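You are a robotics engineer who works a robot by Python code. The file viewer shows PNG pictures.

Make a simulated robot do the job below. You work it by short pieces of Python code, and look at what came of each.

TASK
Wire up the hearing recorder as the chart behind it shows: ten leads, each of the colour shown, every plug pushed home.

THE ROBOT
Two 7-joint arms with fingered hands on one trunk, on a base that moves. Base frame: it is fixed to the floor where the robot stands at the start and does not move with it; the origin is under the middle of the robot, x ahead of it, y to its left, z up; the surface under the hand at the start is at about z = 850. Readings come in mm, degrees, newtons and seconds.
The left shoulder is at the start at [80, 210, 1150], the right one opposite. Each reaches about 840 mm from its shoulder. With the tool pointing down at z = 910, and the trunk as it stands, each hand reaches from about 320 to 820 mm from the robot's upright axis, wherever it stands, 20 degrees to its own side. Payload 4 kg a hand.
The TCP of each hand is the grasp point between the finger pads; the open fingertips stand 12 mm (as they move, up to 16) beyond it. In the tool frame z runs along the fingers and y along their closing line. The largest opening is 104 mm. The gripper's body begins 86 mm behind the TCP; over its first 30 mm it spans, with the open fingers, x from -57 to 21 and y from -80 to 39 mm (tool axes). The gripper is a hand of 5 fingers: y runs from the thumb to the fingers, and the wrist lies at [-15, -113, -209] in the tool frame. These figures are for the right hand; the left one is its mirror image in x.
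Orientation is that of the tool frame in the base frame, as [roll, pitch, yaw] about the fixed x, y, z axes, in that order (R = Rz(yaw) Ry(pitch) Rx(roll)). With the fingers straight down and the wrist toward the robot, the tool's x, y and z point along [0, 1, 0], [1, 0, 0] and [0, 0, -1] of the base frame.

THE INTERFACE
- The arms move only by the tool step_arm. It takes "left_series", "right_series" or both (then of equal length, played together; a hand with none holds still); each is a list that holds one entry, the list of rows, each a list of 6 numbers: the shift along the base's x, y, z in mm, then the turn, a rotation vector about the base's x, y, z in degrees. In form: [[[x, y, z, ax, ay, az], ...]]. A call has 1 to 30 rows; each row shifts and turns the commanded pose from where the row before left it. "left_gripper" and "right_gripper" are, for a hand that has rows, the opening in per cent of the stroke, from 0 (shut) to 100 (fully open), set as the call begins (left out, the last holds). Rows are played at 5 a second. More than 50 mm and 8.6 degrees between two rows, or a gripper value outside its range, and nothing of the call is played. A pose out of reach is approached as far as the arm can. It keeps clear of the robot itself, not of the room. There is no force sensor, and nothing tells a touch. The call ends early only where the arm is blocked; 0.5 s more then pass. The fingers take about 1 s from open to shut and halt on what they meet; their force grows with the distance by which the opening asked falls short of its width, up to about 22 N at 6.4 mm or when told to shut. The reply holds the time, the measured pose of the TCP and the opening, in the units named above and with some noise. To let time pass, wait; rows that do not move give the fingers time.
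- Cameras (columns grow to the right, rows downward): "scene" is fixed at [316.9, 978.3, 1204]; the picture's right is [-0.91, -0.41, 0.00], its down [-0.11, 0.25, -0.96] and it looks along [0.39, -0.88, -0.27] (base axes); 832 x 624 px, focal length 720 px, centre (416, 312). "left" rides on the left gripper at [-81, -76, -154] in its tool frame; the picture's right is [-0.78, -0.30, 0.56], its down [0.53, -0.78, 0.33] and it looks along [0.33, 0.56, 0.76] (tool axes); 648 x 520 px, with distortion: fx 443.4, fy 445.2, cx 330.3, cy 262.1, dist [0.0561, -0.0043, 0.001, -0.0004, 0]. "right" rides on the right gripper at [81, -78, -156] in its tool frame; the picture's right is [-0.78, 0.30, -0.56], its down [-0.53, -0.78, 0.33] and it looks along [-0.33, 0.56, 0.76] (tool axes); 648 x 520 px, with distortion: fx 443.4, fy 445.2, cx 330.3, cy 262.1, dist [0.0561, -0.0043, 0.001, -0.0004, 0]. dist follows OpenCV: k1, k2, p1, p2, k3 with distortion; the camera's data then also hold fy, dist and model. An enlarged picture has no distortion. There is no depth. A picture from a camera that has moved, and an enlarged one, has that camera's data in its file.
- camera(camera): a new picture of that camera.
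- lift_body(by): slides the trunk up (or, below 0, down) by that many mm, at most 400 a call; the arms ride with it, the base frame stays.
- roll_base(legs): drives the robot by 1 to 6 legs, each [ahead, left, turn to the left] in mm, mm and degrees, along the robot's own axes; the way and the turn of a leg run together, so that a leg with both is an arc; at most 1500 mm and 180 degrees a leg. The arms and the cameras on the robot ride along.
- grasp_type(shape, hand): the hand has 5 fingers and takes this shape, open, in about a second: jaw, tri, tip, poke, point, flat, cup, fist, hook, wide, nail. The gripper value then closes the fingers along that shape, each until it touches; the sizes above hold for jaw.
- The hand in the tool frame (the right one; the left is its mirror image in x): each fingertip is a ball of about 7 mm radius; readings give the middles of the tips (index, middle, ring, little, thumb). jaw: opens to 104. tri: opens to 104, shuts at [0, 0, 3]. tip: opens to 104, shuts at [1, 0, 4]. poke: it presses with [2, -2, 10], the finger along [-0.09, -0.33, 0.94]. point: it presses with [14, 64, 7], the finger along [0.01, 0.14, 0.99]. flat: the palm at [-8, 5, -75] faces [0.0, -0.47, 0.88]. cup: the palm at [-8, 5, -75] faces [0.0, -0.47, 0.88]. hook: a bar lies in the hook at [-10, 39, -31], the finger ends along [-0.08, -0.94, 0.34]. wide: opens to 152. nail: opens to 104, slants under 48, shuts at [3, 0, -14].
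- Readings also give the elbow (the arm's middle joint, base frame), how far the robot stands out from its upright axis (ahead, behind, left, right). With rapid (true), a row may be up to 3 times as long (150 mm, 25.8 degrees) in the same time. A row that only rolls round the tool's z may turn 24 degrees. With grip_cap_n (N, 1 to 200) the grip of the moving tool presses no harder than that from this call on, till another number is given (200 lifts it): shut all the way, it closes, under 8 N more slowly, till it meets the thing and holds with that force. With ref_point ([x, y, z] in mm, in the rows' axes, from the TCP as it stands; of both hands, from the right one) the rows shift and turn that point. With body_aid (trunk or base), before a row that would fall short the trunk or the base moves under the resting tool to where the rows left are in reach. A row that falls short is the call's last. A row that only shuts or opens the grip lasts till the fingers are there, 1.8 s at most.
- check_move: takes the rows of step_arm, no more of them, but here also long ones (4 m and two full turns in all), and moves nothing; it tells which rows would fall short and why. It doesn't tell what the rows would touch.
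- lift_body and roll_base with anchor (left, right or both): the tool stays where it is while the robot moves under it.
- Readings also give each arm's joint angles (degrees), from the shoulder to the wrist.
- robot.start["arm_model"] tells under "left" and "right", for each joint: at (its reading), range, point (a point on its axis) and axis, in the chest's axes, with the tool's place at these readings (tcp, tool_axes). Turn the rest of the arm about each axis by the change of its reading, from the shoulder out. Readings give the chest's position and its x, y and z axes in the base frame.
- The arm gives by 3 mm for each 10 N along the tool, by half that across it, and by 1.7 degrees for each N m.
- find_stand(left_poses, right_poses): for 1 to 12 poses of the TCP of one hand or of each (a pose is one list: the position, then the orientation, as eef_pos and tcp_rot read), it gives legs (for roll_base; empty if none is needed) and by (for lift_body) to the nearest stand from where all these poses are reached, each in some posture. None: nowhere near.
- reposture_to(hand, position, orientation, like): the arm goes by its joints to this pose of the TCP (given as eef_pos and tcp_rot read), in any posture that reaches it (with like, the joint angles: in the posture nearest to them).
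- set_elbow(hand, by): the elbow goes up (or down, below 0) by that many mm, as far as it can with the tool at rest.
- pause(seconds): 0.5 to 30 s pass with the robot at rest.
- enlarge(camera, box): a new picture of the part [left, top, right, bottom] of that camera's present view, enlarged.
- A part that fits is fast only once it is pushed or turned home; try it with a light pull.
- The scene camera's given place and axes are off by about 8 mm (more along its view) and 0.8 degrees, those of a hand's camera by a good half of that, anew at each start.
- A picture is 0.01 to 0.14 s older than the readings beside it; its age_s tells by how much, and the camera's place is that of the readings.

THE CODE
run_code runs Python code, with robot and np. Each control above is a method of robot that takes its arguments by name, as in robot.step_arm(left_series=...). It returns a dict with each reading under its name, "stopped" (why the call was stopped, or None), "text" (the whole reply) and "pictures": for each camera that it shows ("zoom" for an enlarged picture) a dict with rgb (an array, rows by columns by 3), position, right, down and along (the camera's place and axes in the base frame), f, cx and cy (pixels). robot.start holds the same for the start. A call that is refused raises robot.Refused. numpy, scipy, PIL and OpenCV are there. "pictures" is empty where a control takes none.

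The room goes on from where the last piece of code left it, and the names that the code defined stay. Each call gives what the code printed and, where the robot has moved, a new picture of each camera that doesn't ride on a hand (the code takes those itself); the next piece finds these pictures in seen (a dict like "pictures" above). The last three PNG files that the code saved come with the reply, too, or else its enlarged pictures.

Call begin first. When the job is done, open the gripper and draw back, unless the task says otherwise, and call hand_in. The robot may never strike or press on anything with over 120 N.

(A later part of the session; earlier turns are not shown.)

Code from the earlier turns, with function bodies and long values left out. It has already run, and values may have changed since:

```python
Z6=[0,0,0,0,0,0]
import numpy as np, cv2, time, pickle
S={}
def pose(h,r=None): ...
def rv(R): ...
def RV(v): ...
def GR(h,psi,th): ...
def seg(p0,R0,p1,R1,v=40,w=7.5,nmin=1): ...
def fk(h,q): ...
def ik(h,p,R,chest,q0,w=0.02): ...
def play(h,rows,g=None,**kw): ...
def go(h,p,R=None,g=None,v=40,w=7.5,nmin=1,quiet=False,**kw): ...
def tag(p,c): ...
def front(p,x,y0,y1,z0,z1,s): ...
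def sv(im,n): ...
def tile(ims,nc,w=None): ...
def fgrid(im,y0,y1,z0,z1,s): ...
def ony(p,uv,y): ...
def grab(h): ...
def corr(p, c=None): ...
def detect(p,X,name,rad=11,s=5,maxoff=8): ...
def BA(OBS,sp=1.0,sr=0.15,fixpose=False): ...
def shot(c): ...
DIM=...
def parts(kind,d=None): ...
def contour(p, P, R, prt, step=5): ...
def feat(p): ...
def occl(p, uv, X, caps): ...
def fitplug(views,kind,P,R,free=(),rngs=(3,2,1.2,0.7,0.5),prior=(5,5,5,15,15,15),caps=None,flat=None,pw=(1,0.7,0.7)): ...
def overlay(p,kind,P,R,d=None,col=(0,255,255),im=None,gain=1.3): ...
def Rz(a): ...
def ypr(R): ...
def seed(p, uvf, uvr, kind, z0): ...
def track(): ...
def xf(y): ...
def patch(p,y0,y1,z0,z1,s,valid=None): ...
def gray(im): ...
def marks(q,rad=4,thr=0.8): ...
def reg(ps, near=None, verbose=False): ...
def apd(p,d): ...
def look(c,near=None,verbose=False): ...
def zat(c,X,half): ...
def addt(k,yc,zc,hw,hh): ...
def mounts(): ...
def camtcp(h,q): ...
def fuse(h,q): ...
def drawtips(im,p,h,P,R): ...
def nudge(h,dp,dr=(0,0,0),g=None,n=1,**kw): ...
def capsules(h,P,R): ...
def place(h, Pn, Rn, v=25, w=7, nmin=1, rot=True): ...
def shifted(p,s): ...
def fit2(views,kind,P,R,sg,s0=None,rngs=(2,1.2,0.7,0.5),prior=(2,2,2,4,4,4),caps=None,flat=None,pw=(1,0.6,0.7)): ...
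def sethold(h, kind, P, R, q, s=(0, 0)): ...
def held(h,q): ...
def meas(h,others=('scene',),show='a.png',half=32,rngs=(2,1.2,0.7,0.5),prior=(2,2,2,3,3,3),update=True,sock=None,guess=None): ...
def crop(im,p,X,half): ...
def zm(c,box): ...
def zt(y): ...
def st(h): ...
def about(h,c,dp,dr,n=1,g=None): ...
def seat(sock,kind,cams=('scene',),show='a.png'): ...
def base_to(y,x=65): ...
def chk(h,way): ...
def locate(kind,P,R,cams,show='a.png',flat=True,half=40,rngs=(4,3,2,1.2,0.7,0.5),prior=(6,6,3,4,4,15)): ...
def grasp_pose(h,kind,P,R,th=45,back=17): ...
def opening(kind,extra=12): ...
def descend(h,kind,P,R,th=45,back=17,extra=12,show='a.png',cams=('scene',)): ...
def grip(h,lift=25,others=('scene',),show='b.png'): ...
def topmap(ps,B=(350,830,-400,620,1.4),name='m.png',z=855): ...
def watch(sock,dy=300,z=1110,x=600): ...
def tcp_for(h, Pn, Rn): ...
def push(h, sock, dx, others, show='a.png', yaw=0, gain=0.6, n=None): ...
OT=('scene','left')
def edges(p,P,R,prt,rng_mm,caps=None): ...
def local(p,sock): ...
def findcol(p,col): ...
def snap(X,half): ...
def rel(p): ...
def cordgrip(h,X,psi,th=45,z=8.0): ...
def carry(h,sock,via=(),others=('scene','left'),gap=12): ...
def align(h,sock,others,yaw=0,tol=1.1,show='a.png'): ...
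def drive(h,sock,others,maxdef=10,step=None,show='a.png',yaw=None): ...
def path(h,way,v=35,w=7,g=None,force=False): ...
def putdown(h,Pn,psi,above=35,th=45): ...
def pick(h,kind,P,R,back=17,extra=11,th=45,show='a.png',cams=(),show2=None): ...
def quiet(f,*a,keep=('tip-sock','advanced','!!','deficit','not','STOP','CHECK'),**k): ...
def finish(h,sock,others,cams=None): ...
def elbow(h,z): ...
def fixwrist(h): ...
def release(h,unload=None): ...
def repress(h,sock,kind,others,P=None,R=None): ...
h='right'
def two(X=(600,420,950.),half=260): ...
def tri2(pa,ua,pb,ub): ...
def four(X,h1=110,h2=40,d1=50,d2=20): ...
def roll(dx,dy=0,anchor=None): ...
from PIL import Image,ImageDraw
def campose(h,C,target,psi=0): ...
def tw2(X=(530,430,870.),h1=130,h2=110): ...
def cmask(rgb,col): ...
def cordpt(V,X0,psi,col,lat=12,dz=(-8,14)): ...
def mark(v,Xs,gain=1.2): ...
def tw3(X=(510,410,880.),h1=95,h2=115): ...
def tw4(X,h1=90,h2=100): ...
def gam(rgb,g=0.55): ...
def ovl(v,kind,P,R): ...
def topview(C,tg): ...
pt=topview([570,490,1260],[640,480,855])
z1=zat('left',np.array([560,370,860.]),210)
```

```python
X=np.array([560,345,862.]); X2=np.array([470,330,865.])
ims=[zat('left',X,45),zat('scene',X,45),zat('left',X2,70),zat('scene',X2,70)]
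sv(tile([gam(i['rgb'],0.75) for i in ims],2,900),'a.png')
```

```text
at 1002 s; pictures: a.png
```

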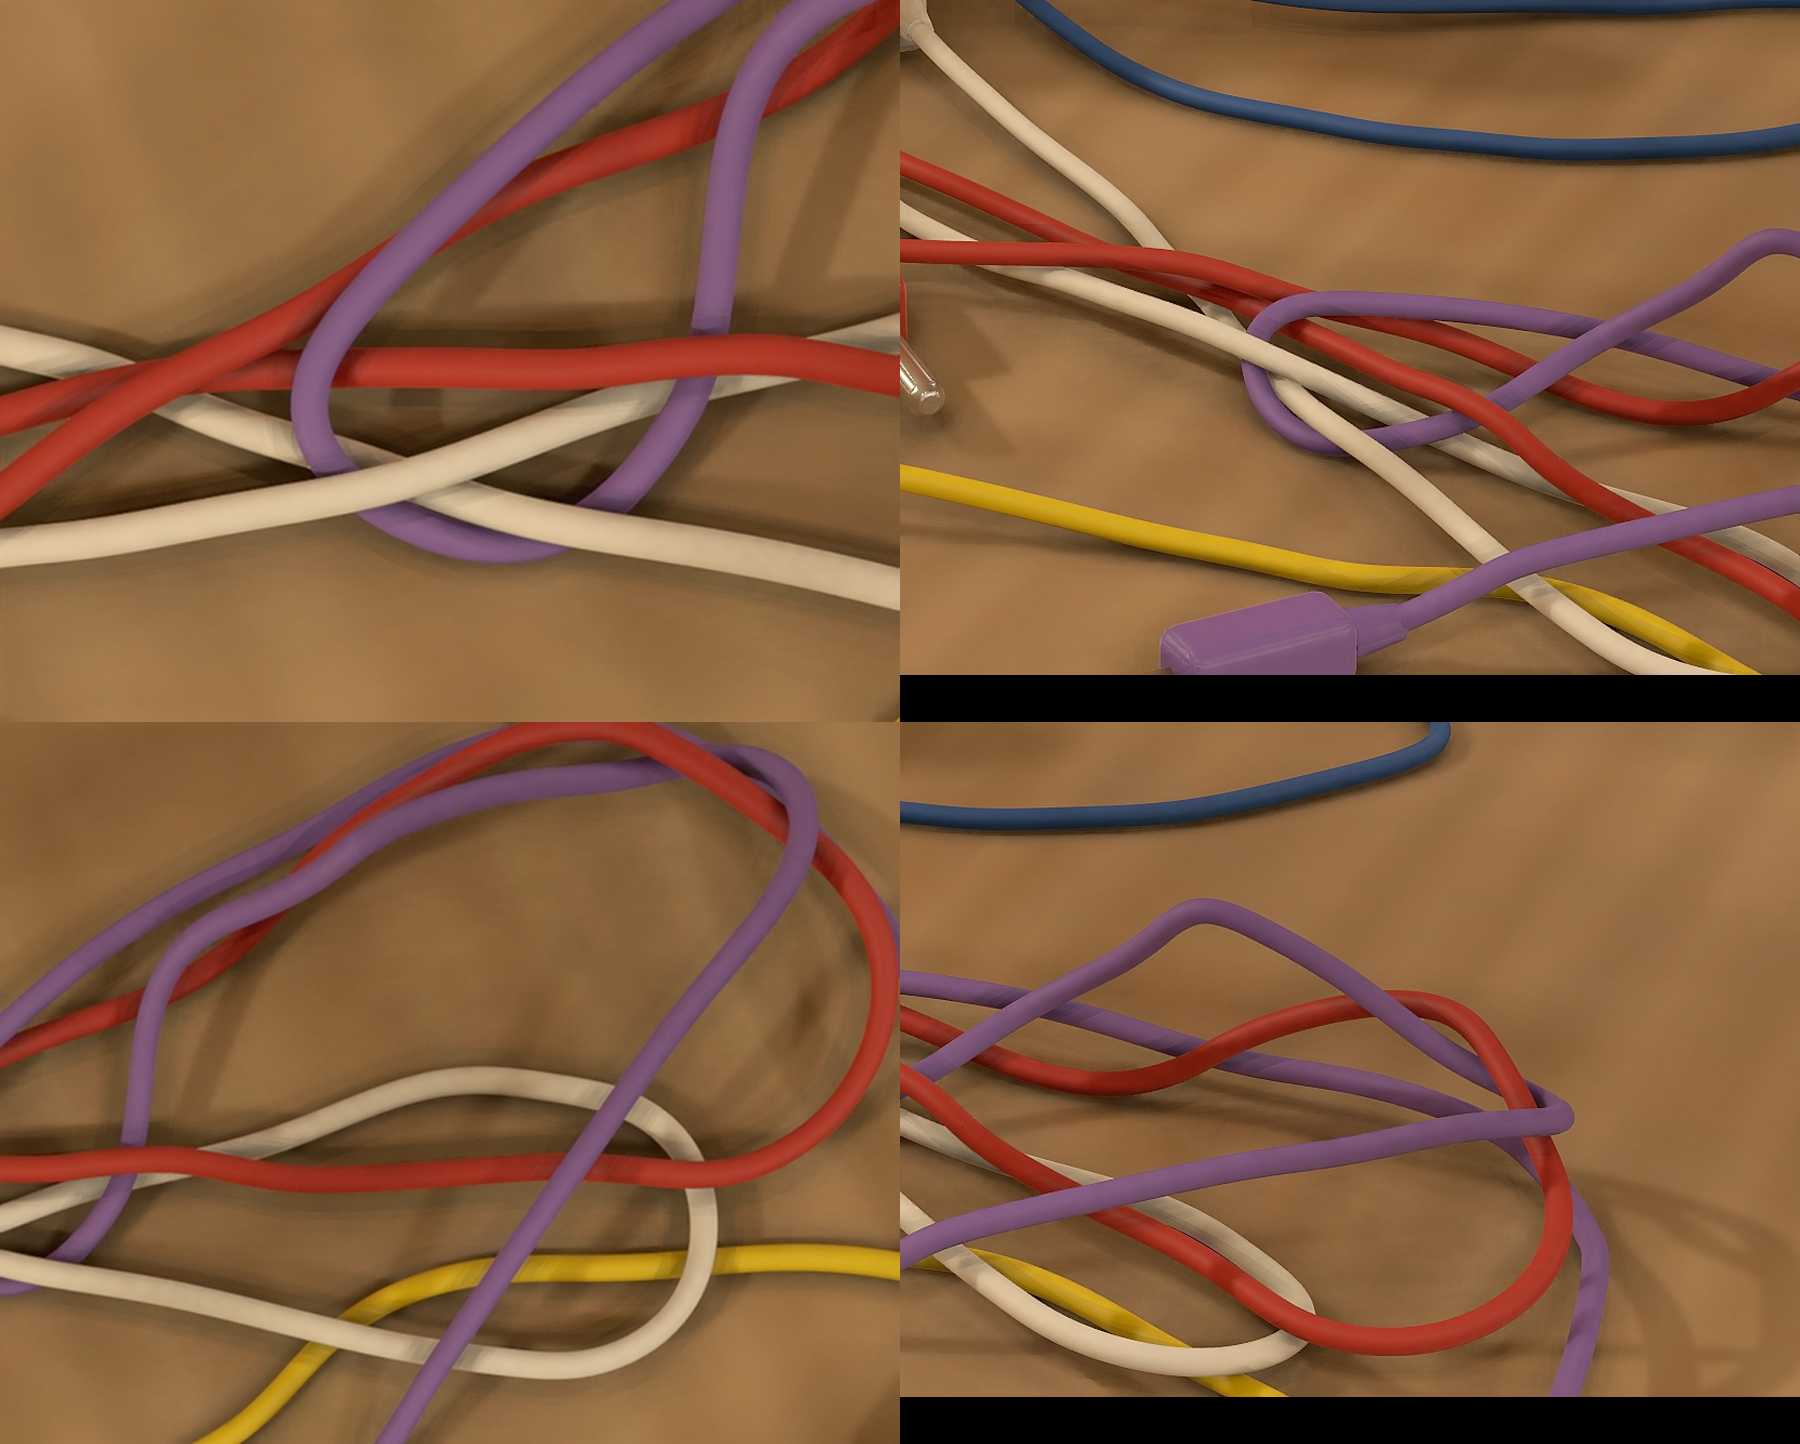

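```python
path('left',[(np.array([560,520,1080.]),GR('left',0,25))])
path('right',[(np.array([600,100,1080.]),GR('right',0,45))])
base_to(240,-80)
path('left',[(np.array([425,455,965.]),GR('left',25,40))])
print(S['left_elbow'],S['left_joint angles'])
Pf,Rf=locate('mini',np.array([453,460,zt(460)+5.5]),Rz(25),('left','scene'),flat=False)
print(Pf,ypr(Rf))
```

```text
left at [ 559.3  518.3 1082.1] err [-0.7 -1.7  2.1] [ 0.09 -0.1  -0.16] elbow [265.2, 749.7, 1107.8] q [ 59.  77. -56.  92. 100. -87. -68.]
right at [ 600.2   97.5 1080.7] err [ 0.2 -2.5  0.7] [-0.14 -0.1   0.16] elbow [245.4, -208.4, 1153.5] q [ 66.  84. -74. 104.  98. -52. -71.]
base [-83.8, 244.1, -0.0] None
left at [426.3 456.  965.8] err [1.3 1.  0.8] [-0.   0.   0.1] elbow [59.8, 681.6, 1001.4] q [ 70.  52. -79. 118.  48. -63. -42.]
[59.8, 681.6, 1001.4] [70.2, 52.4, -78.9, 117.8, 48.0, -63.4, -41.9]
plug [452.83 460.48 856.5 ] [27.82  0.83 -2.23] [(77, 81), (58, 96)] sh [ 1.78  0.88 -0.   -0.6 ] above table 0.01
[452.83 460.48 856.5 ] [27.82  0.83 -2.23]
at 1009 s; pictures: scene, a.png
```

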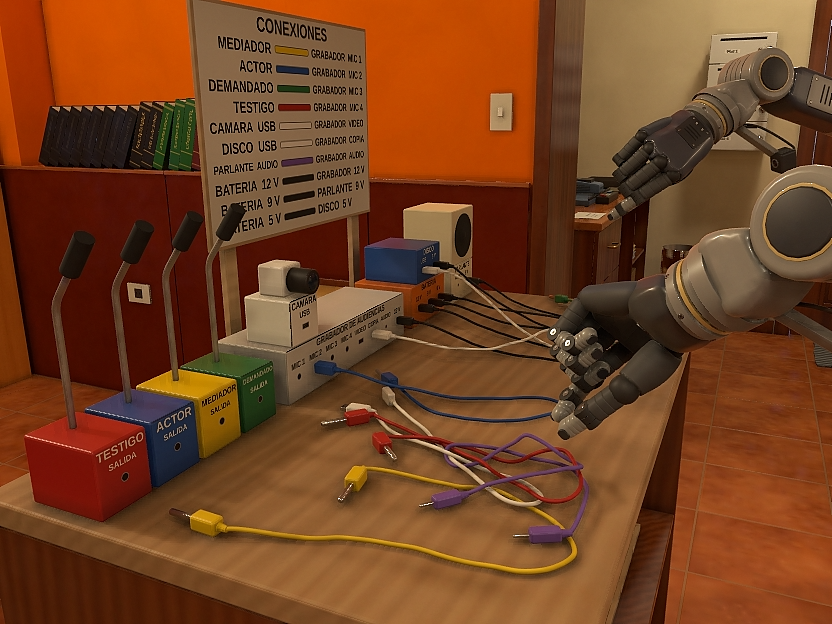

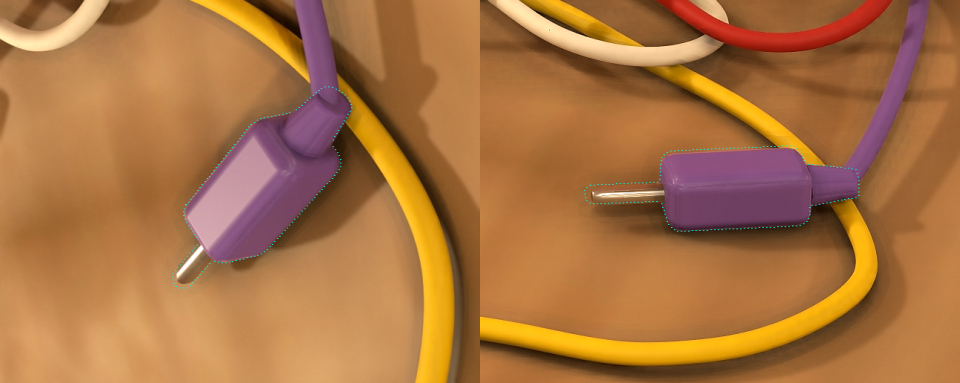

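```python
ims=[]
for W in (10.3,10.9,11.5):
    DIM['mini'].update(W=W,H=W,PL=13.7,pw=1.75,ph=1.75)
    P_,R_=locate('mini',Pf,Rf,('left','scene'),flat=False,half=26,rngs=(1.5,1,0.6,0.4,0.3),show='t.png'); ims.append(np.array(Image.open('t.png').convert('RGB')))
sv(np.vstack(ims),'a.png'); import os; os.remove('t.png')
```

```text
plug [452.38 460.99 856.11] [27.54  1.64  0.36] [(39, 39), (52, 62)] sh [ 0.02 -0.04 -0.04 -0.01] above table 0.46
plug [452.48 461.15 856.44] [27.51  1.53  1.77] [(43, 45), (46, 50)] sh [ 0.68  0.03 -0.11 -0.22] above table 0.49
plug [451.64 462.38 857.64] [27.7   1.64  1.72] [(58, 62), (79, 98)] sh [ 1.24 -0.94 -0.63 -0.43] above table 1.39
at 1009 s; pictures: a.png
```

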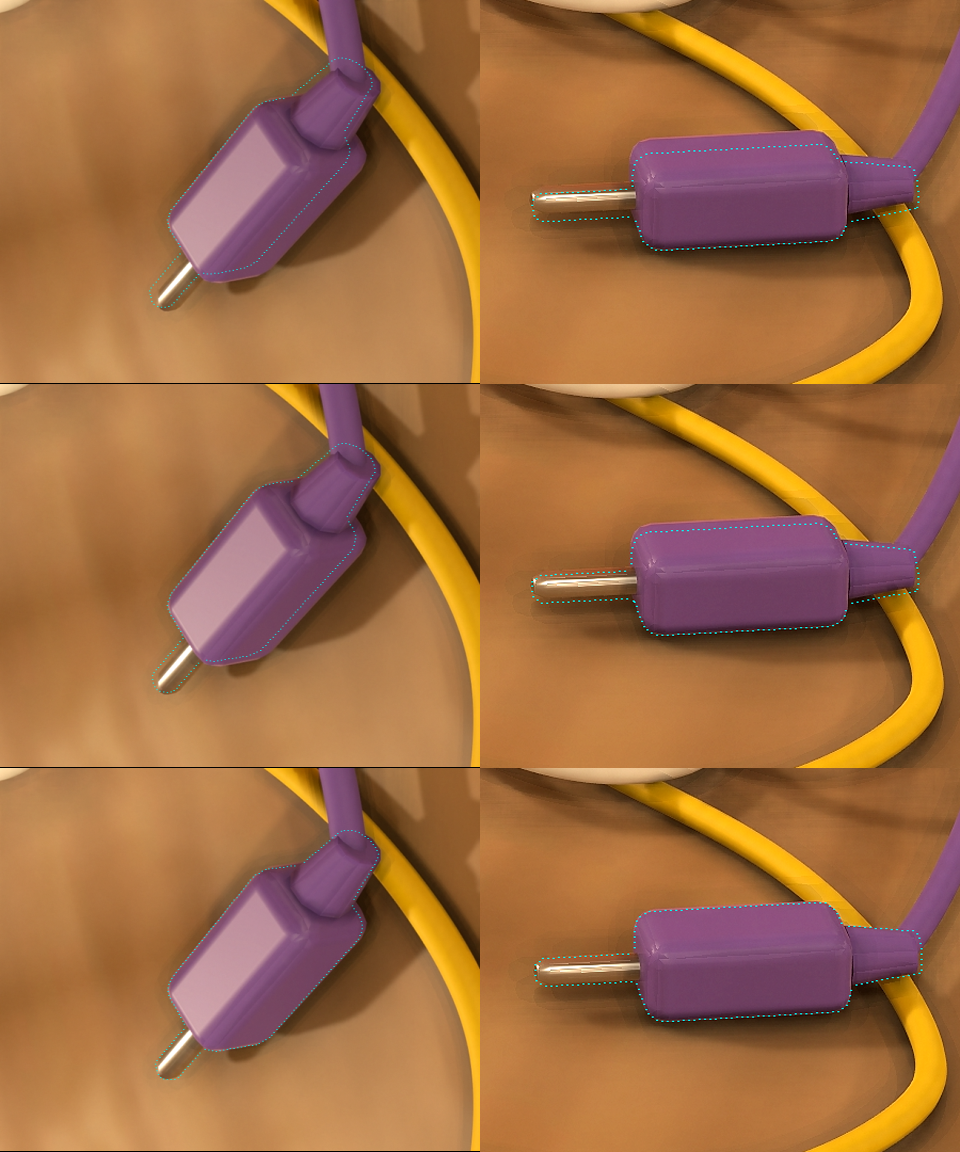

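```python
DIM['mini'].update(W=11.7,H=11.7,PL=13.7,pw=1.6,ph=1.6)
Pf,Rf=locate('mini',Pf,Rf,('left','scene'),show=None)
pick('left','mini',Pf,Rf,back=15,extra=10,th=40,show='a.png')
nudge('left',[0,0,16],n=2); nudge('left',[-8,-5,25],n=3)
print(S['left_gripper_width'],S['left_elbow'])
sv(tile([look('left')['rgb'],snap(np.array([480,400,880.]),130)],2,800),'b.png')
```

```text
plug [452.22 461.2  856.73] [27.58  1.55  1.69] [(69, 73), (120, 123)] sh [ 1.34  0.25 -0.3  -0.62] above table 0.39
left at [436.1 453.2 919.6] err [-1.96  1.99 -0.14] [ 0.02  0.12 -0.11] elbow [50.0, 662.8, 982.0] q [ 71.  47. -85. 114.  39. -58. -41.]
left at [438.  450.9 880.2] err [-0.06 -0.31  0.46] [ 0.02  0.12 -0.11] elbow [34.3, 651.5, 965.0] q [ 74.  42. -91. 110.  35. -52. -44.]
at grasp err [ 0.5  -1.44  1.23] [-0.04 -0.41  0.18] 22
  again [-0.02 -1.09  0.87]
plug [455.   457.77 876.77] ypr [24.29  1.96  4.85] [(38, 38)] moved [ 2.   -4.22 -2.34] [ 2.63  1.38 -3.46] sh [ 0.08 -0.19] reg 21 w 2.7
in tcp [ 9.43  1.66 16.17] w at closing 2.4
3.1 [45.4, 659.1, 975.1]
at 1018 s; pictures: scene, a.png, b.png
```

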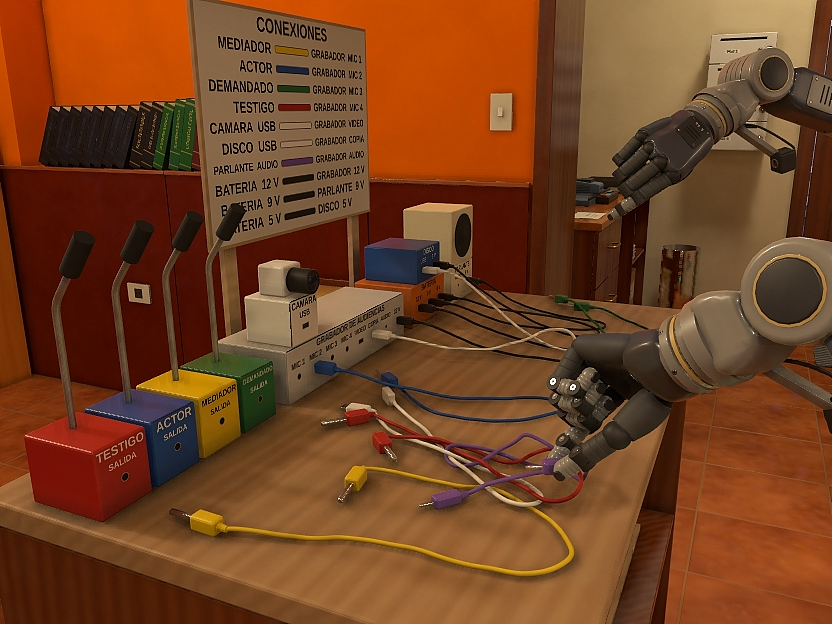

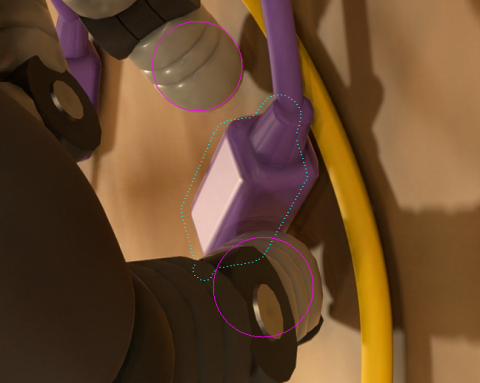

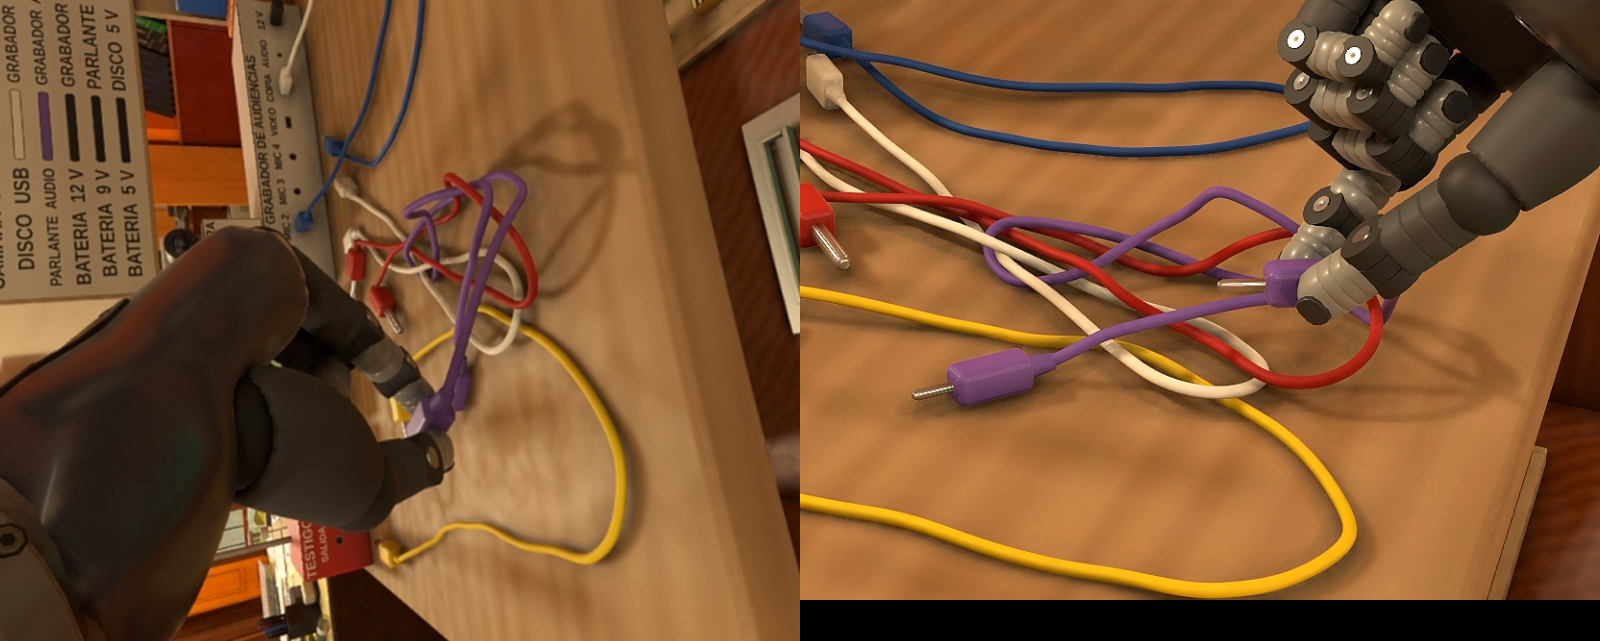

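```python
path('right',[(np.array([480,-40,1080.]),GR('right',0,45))])
elbow('left',1080)
L='left'
path(L,[(np.array([395,400,925.]),GR(L,15,35)),(np.array([385,300,960.]),GR(L,5,30)),(np.array([440,225,1000.]),GR(L,0,30))],v=15)
i1=snap(np.array([500,340,920.]),170)
path(L,[(np.array([540,260,1065.]),GR(L,0,35)),(np.array([600,360,1085.]),GR(L,0,40)),(np.array([620,460,1055.]),GR(L,0,45))],v=15)
i2=snap(np.array([540,370,930.]),170)
sv(tile([i1,i2],2,900),'a.png')
```

```text
right at [ 481.3  -41.4 1080.2] err [ 1.3 -1.4  0.2] [ 0.07 -0.1  -0.23] elbow [77.2, -254.8, 1134.5] q [ 71.  81. -70.  91. 109. -62. -91.]
elbow [74.8, 716.8, 1074.8] [ 70.  67. -99. 116.  38. -46. -18.]
left at [441.2 225.  998.7] err [ 1.2  0.  -1.3] [ 0.09 -0.2   0.15] elbow [244.7, 622.7, 1161.9] q [ 30.  84. -86.  97.  75. -50. -30.]
left at [ 619.3  460.3 1055.5] err [-0.7  0.3  0.5] [ 0.07  0.5  -0.43] elbow [206.8, 662.8, 1134.4] q [ 42.  81. -66.  60. 102. -59. -98.]
at 1030 s; pictures: scene, a.png
```

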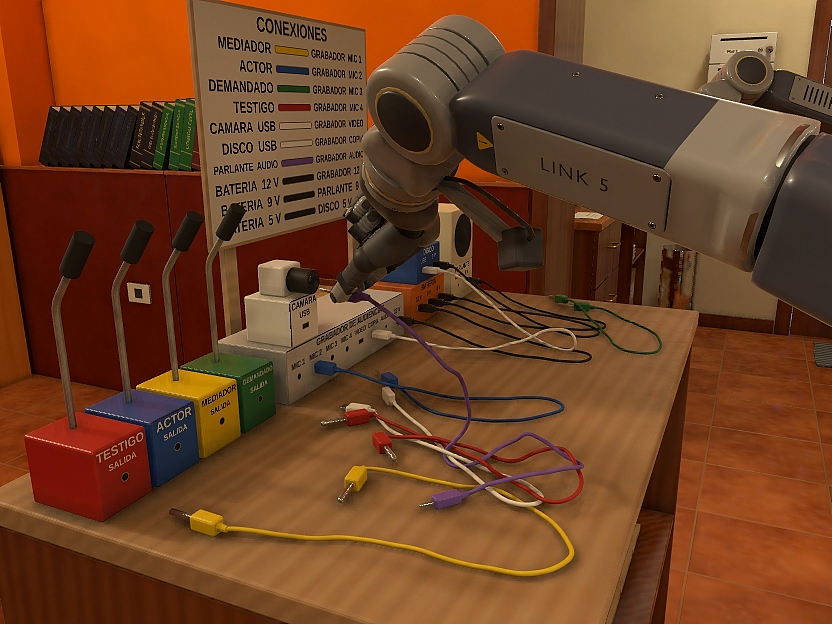

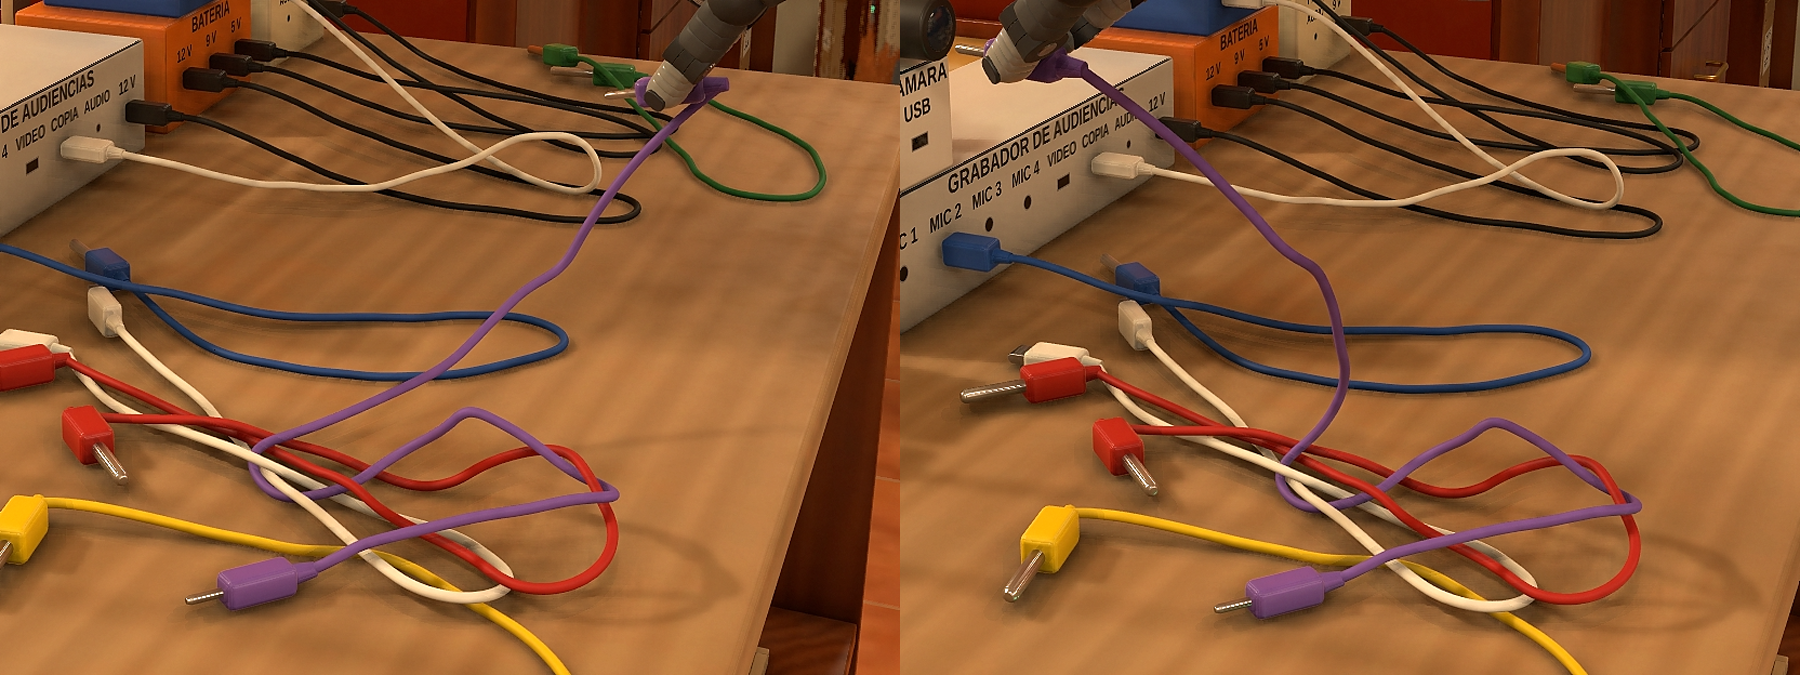

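```python
path(L,[(np.array([675,530,1015.]),GR(L,0,45))],v=15)
print(chk(h,[(np.array([500,300,1000.]),GR(h,25,45)),(np.array([505,395,965.]),GR(h,48,45)),(np.array([533,430,862.]),GR(h,48,45))]))
path(h,[(np.array([500,280,1010.]),GR(h,25,45)),(np.array([505,395,965.]),GR(h,48,45))])
Pn,Rn=locate('mini',np.array([546,443,zt(460)+5.5]),Rz(48),('right','scene'))
```

```text
left at [ 677.1  531.1 1015.5] err [2.1 1.1 0.5] [-0.21 -0.1  -0.01] elbow [236.4, 623.9, 1131.3] q [  32.   81.  -59.   29.  106.  -65. -122.]
True
right at [504.2 396.5 964.6] err [-0.8  1.5 -0.4] [-0.05 -0.05  0.33] elbow [282.8, 5.1, 1101.6] q [   2.   74.  -70.   47.  113.  -62. -124.]
plug [549.45 444.4  855.86] [49.4   0.43 -0.51] [(81, 83), (101, 101)] sh [ 0.94 -0.63 -0.2   0.24] above table -0.5
at 1036 s; pictures: scene, a.png
```

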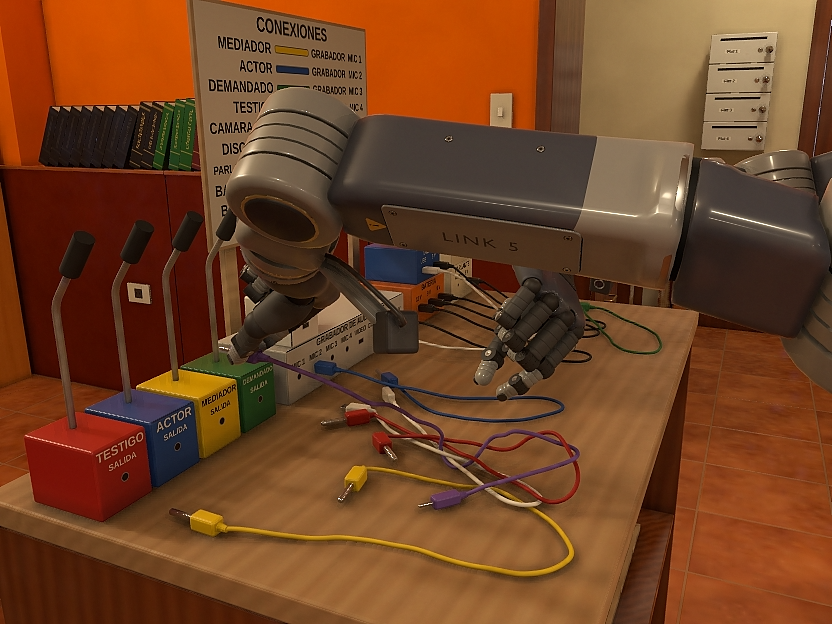

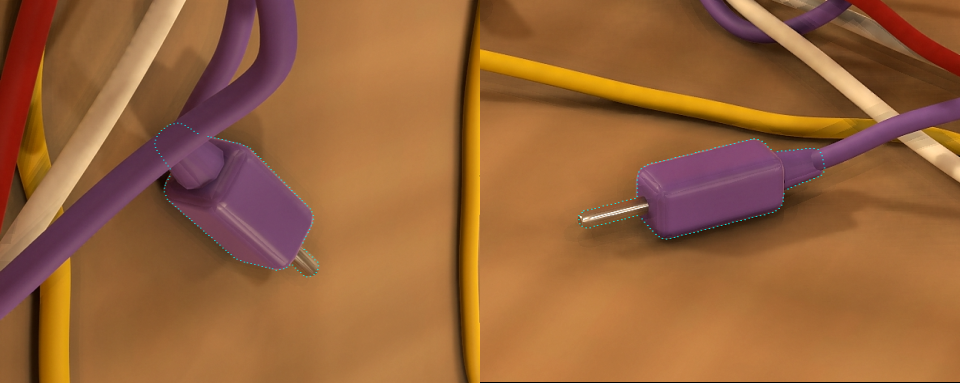

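```python
quiet(pick,h,'mini',Pn,Rn,show=None,back=15,extra=10)
nudge(h,[0,0,16],n=2); nudge(h,[-10,0,40],n=3)
path(h,[(np.array([450,420,965.]),GR(h,35,40)),(np.array([370,370,960.]),GR(h,10,30)),(np.array([345,290,930.]),GR(h,-30,25))],v=15)
print(S['right_gripper_width'])
sv(tile([snap(np.array([470,340,890.]),140),look('right')['rgb']],2,900),'a.png')
```

```text
ypr [53.13  1.47 -6.25] [(29, 29)] w 2.0
Traceback (most recent call last):
  File "code167", line 1, in <module>
    quiet(pick,h,'mini',Pn,Rn,show=None,back=15,extra=10)
    ~~~~~^^^^^^^^^^^^^^^^^^^^^^^^^^^^^^^^^^^^^^^^^^^^^^^^
  File "code93", line 7, in quiet
    with contextlib.redirect_stdout(buf): return f(*a,**k)
                                                 ~^^^^^^^^
  File "code91", line 6, in pick
    if S[h+'_gripper_width']<2.5: raise RuntimeError('nothing held?')
                                  ^^^^^^^^^^^^^^^^^^^^^^^^^^^^^^^^^^^
RuntimeError: nothing held?
at 1043 s; pictures: scene, 2134_zoom.png
```

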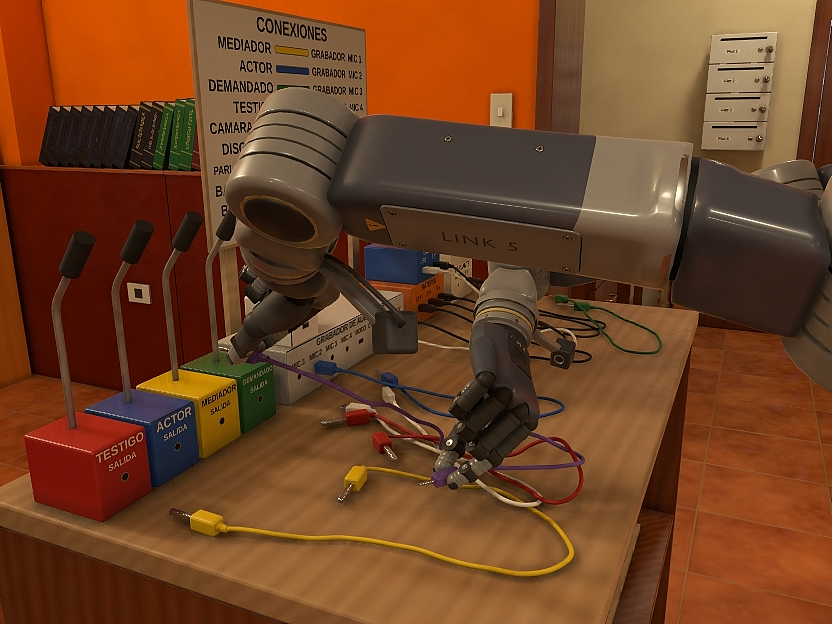

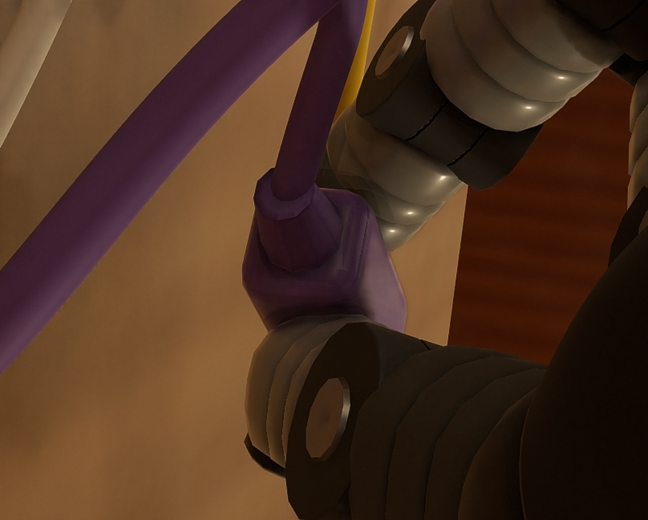

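```python
def pick(h,kind,P,R,back=17,extra=11,th=45,show='a.png',cams=(),show2=None):
    T,G=grasp_pose(h,kind,P,R,th,back); path(h,[(T+[0,0,60],G)],g=opening(kind,extra))
    descend(h,kind,P,R,th=th,back=back,extra=extra,cams=cams,show=show)
    grip(h,others=(),show=show2)
    if S[h+'_gripper_width']<0.7: raise RuntimeError('nothing held?')
nudge(h,[0,0,16],n=2); nudge(h,[-10,0,40],n=3)
path(h,[(np.array([450,420,965.]),GR(h,35,40)),(np.array([370,370,960.]),GR(h,10,30)),(np.array([345,290,930.]),GR(h,-30,25))],v=15)
print(S['right_gripper_width'])
sv(tile([snap(np.array([470,340,890.]),140),look('right')['rgb']],2,900),'a.png')
```

```text
right at [346.4 291.  931.9] err [1.4 1.  1.9] [-0.18 -0.13  0.16] elbow [275.4, -69.1, 1129.0] q [ 16.  78. -96. 112.  35. -73.  35.]
2.2
at 1050 s; pictures: scene, a.png
```

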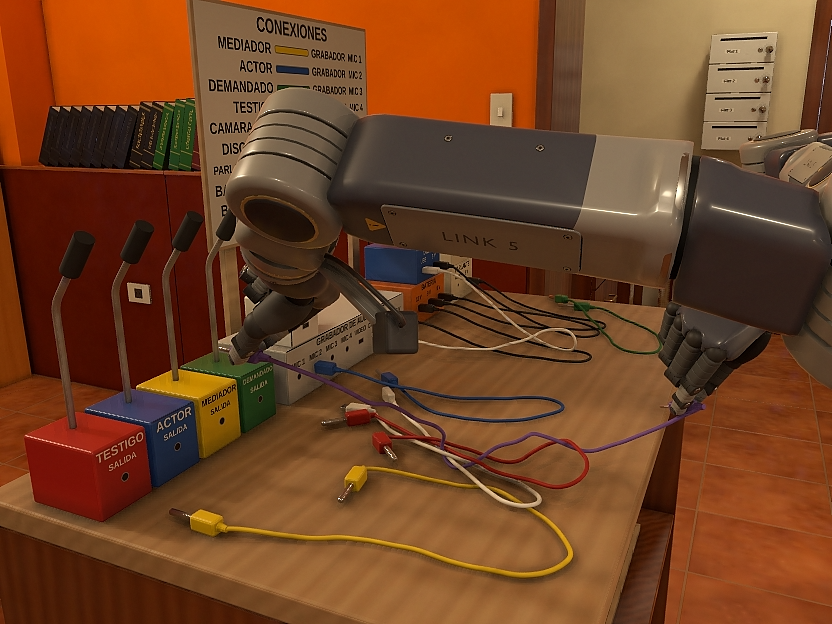

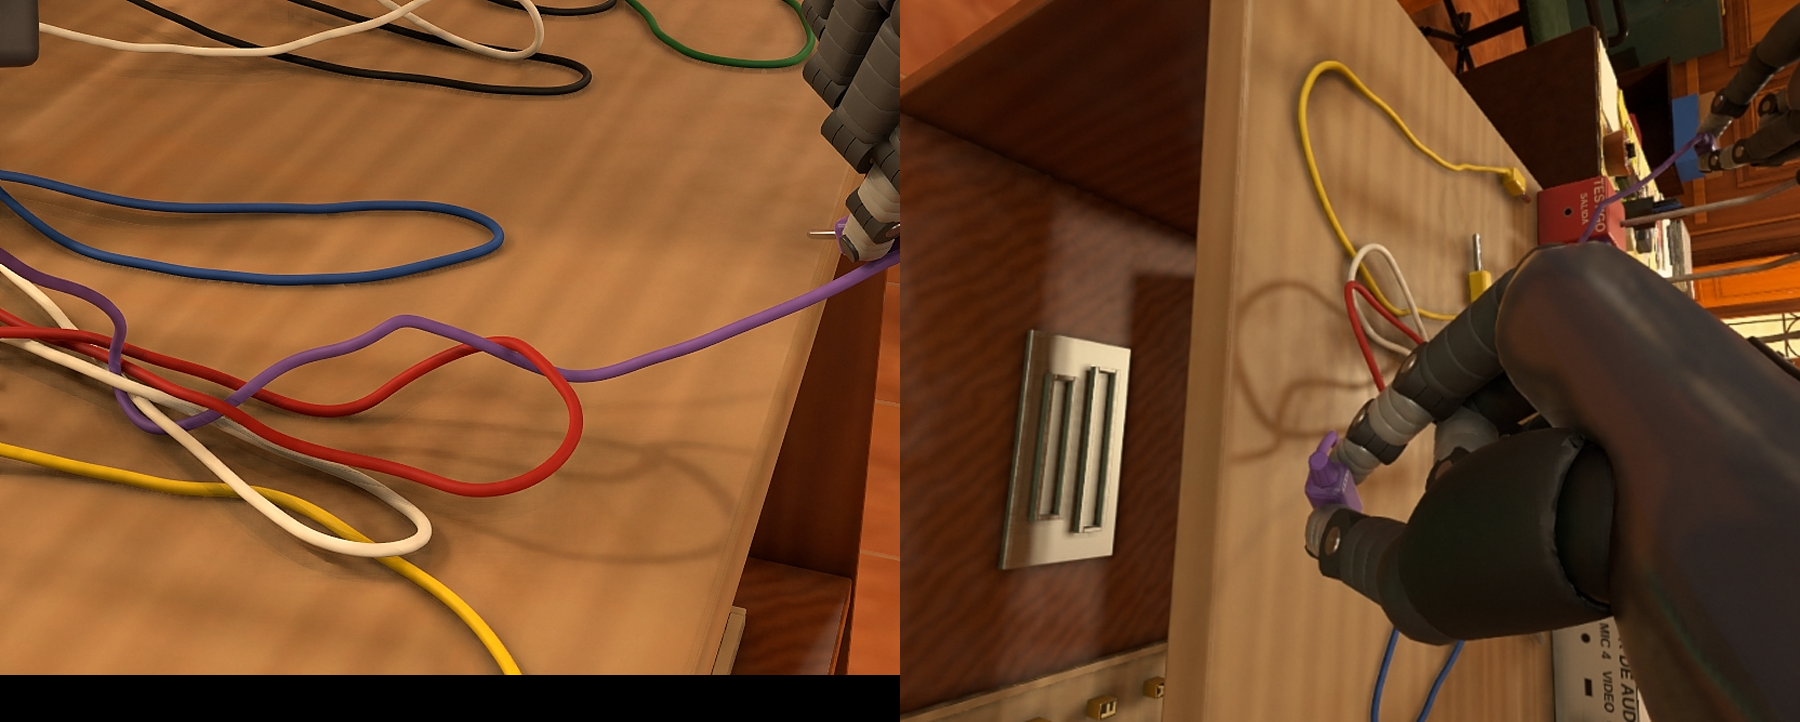

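```python
path(h,[(np.array([415,235,915.]),GR(h,-50,35))],v=15)
Pn,Rn=putdown(h,[432,210],-55,th=40)
path(h,[(np.array([440,300,1000.]),GR(h,0,25))])
look('right'); X=np.array([470,350,870.])
V=[zat('right',X,100),zat('scene',X,100)]
sv(tile([gam(v['rgb'],0.8) for v in V],2,900),'a.png'); topmap([V[0]],B=(380,620,230,470,3.5),z=865); print(V[0]['position'])
```

```text
right at [414.5 235.1 914.1] err [-0.5  0.1 -0.9] [ 0.08 -0.25  0.37] elbow [277.1, -51.4, 1122.4] q [  14.   76. -100.  102.   24.  -84.   44.]
plug [426.62 219.8  904.81] ypr [-49.54   9.88  -5.17] [(32, 32)] moved [-0.52 -1.24  0.98] [-1.25 -1.21 -3.97] sh [-0.04  0.02] reg 12 w 2.2
right at [421.1 228.4 873.6] err [ 0.31 -0.14  1.23] [ 0.  -0.  -0.4] elbow [278.8, -30.8, 1105.4] q [   9.   72. -105.   95.   18.  -88.   50.]
right at [439.4 302.1 998.1] err [-0.6  2.1 -1.9] [-0.09  0.1   0.26] elbow [269.2, -98.0, 1166.8] q [ 22.  85. -85.  90.  79. -52. -29.]
[ 304.32  230.4  1103.16]
at 1060 s; pictures: scene, a.png, m.png
```

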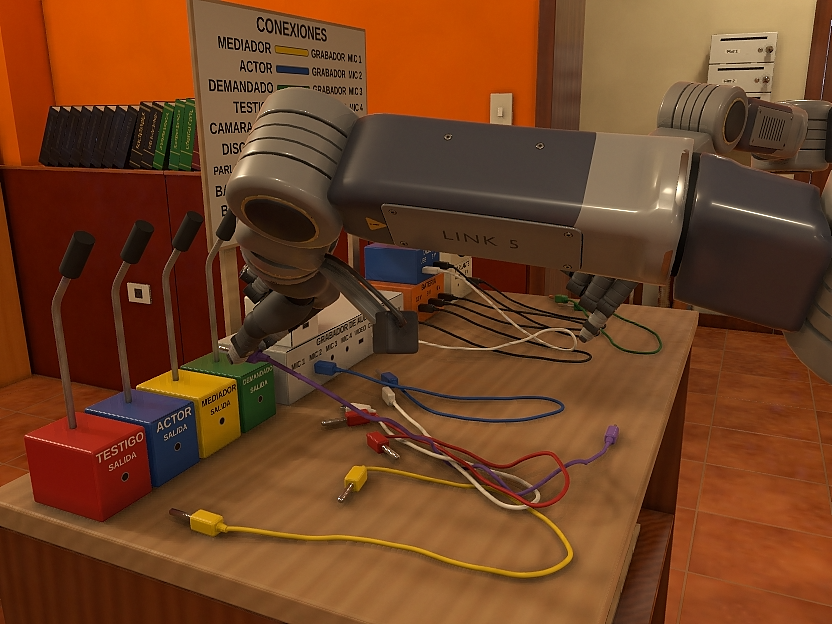

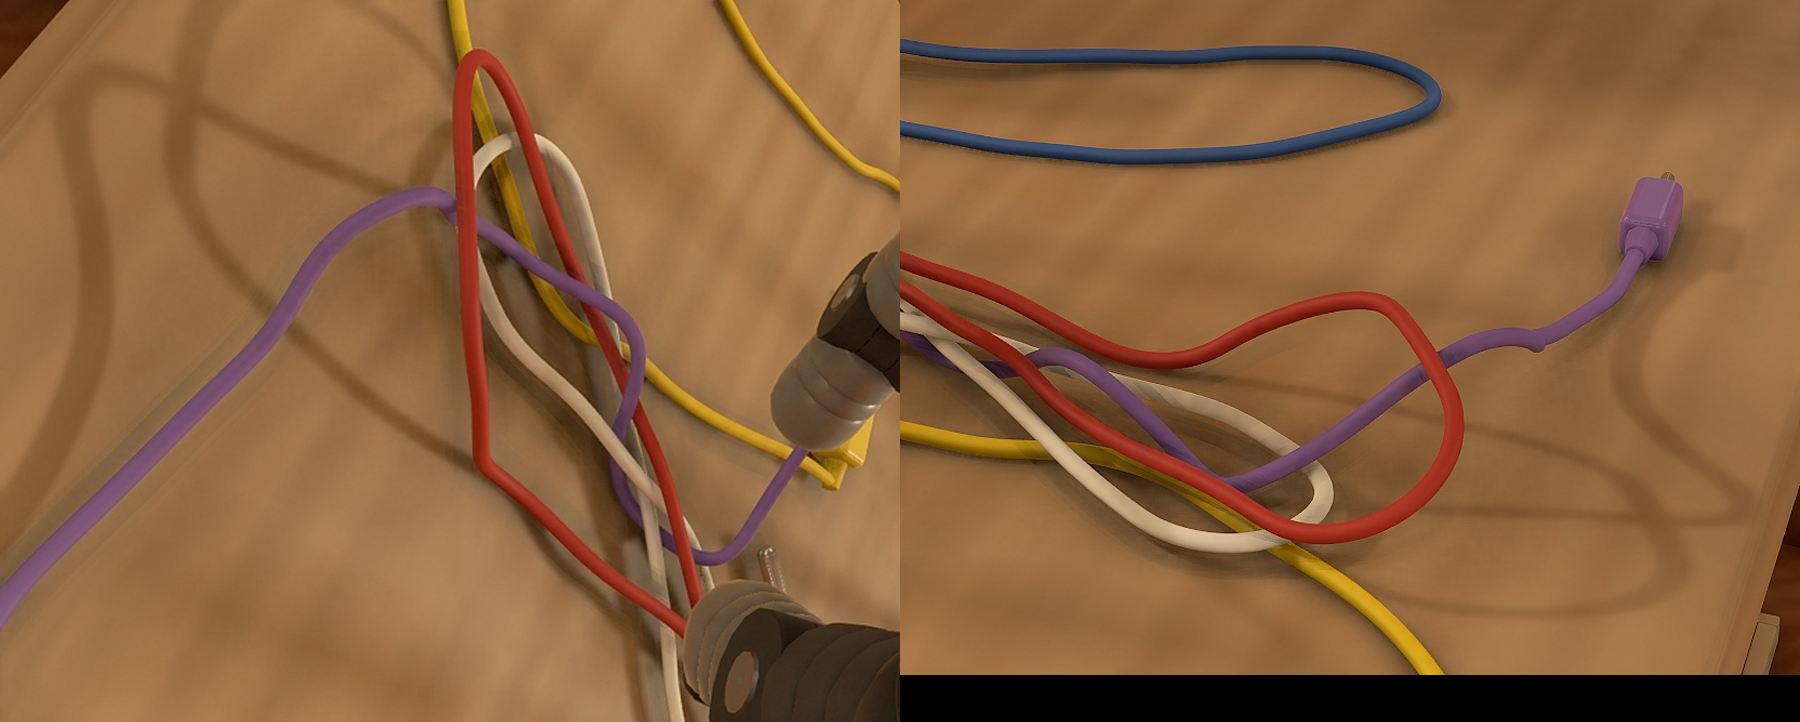

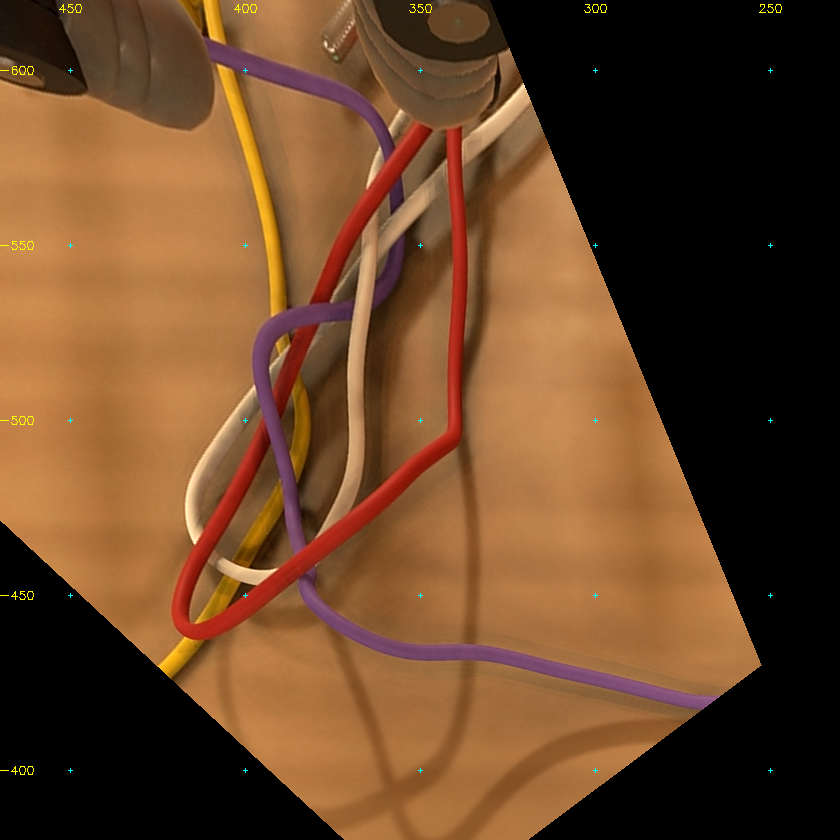

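```python
Q=[]
for X0 in ([470,335,880],[458,348,882],[447,362,882],[438,378,880],[432,392,878]):
    q,s=cordpt(V,X0,-52,'red',lat=22,dz=(-20,22)); Q.append(q); print(np.round(q,1),s)
sv(tile([mark(v,Q,1.3) for v in V],2,800),'a.png')
```

```text
[483.2 345.3 872. ] [1.82, 1.86]
[464.3 352.9 881.8] [1.71, 1.71]
[452.7 366.5 882.8] [1.78, 1.77]
[442.7 381.7 881. ] [1.72, 1.71]
[449.3 405.5 859. ] [2.16, 1.92]
at 1060 s; pictures: a.png
```

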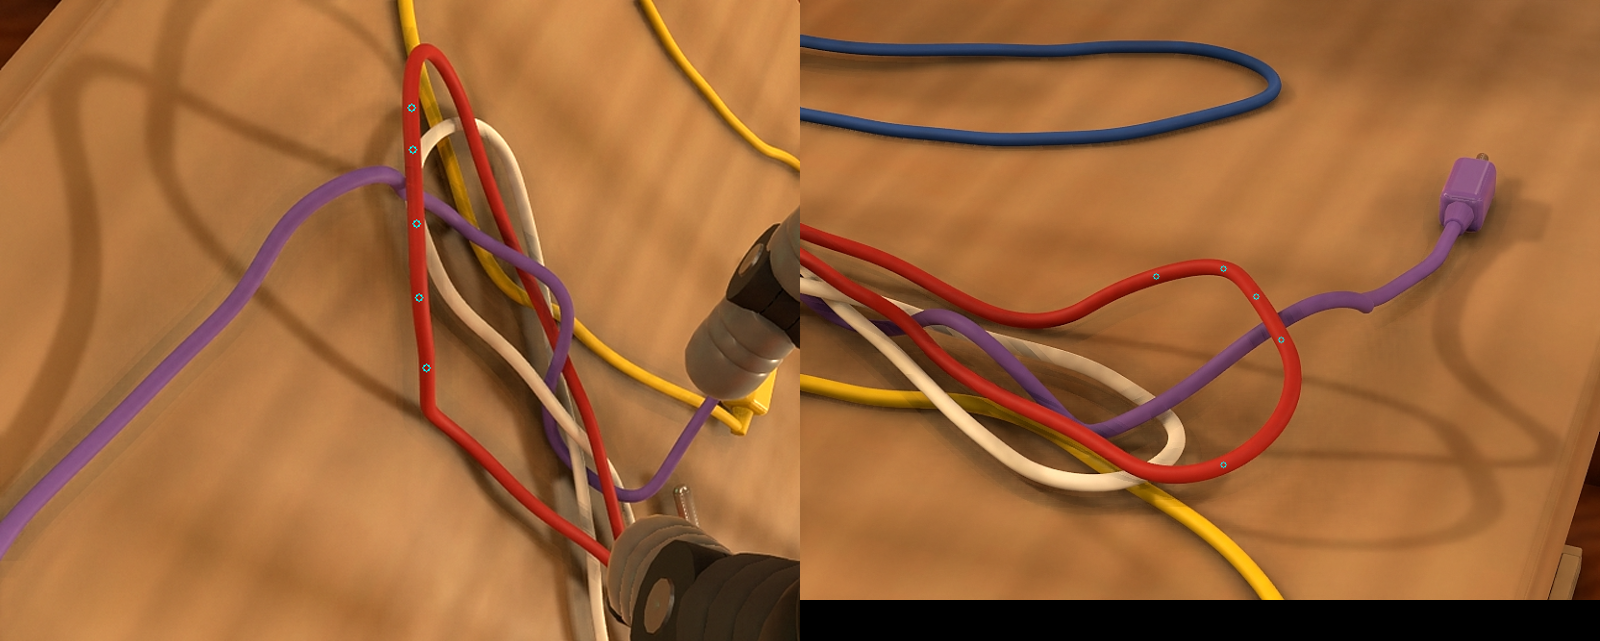

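```python
def pinch(h,X,psi,th=30,g=12,cap=12):
    G=GR(h,psi,th); T=np.array(X,float)-[0,0,1.0]-G[:,2]*3.6+G[:,1]*0.8
    path(h,[(T+[0,0,70],G),(T+[0,0,25],G)],v=25,g=g)
    q=look(h,T); Pt,Rt=fuse(h,q); nudge(h,T-Pt,n=4)
    q=look(h,T); Pt,Rt=fuse(h,q); print('err',Pt-T)
    play(h,[Z6]*5,g=0,grip_cap_n=cap)
    return T,G
T,G=pinch(h,[452.7,366.5,882.8],-53,30)
nudge(h,[8,-5,25],n=4)
i0=gam(zat('right',pose(h)[0],50)['rgb'],0.8)
path(h,[(np.array([500,325,1000.]),GR(h,-40,35))],v=15)
i1=snap(np.array([560,340,920.]),170)
sv(tile([i0,i1],2,900),'a.png')
```

```text
right at [452.3 368.  912.5] err [ 0.04 -0.42  2.58] [-0.18  0.08 -0.2 ] elbow [292.5, 78.1, 1142.4] q [-12.  82. -96.  71.  37. -78.  46.]
err [ 0.2  -0.18  0.32]
right at [ 496.4  326.2 1000.7] err [-3.6  1.2  0.7] [ 0.44 -0.11  0.19] elbow [297.4, 6.8, 1191.1] q [  1.  90. -92.  80.  43. -70.  26.]
at 1069 s; pictures: scene, a.png
```

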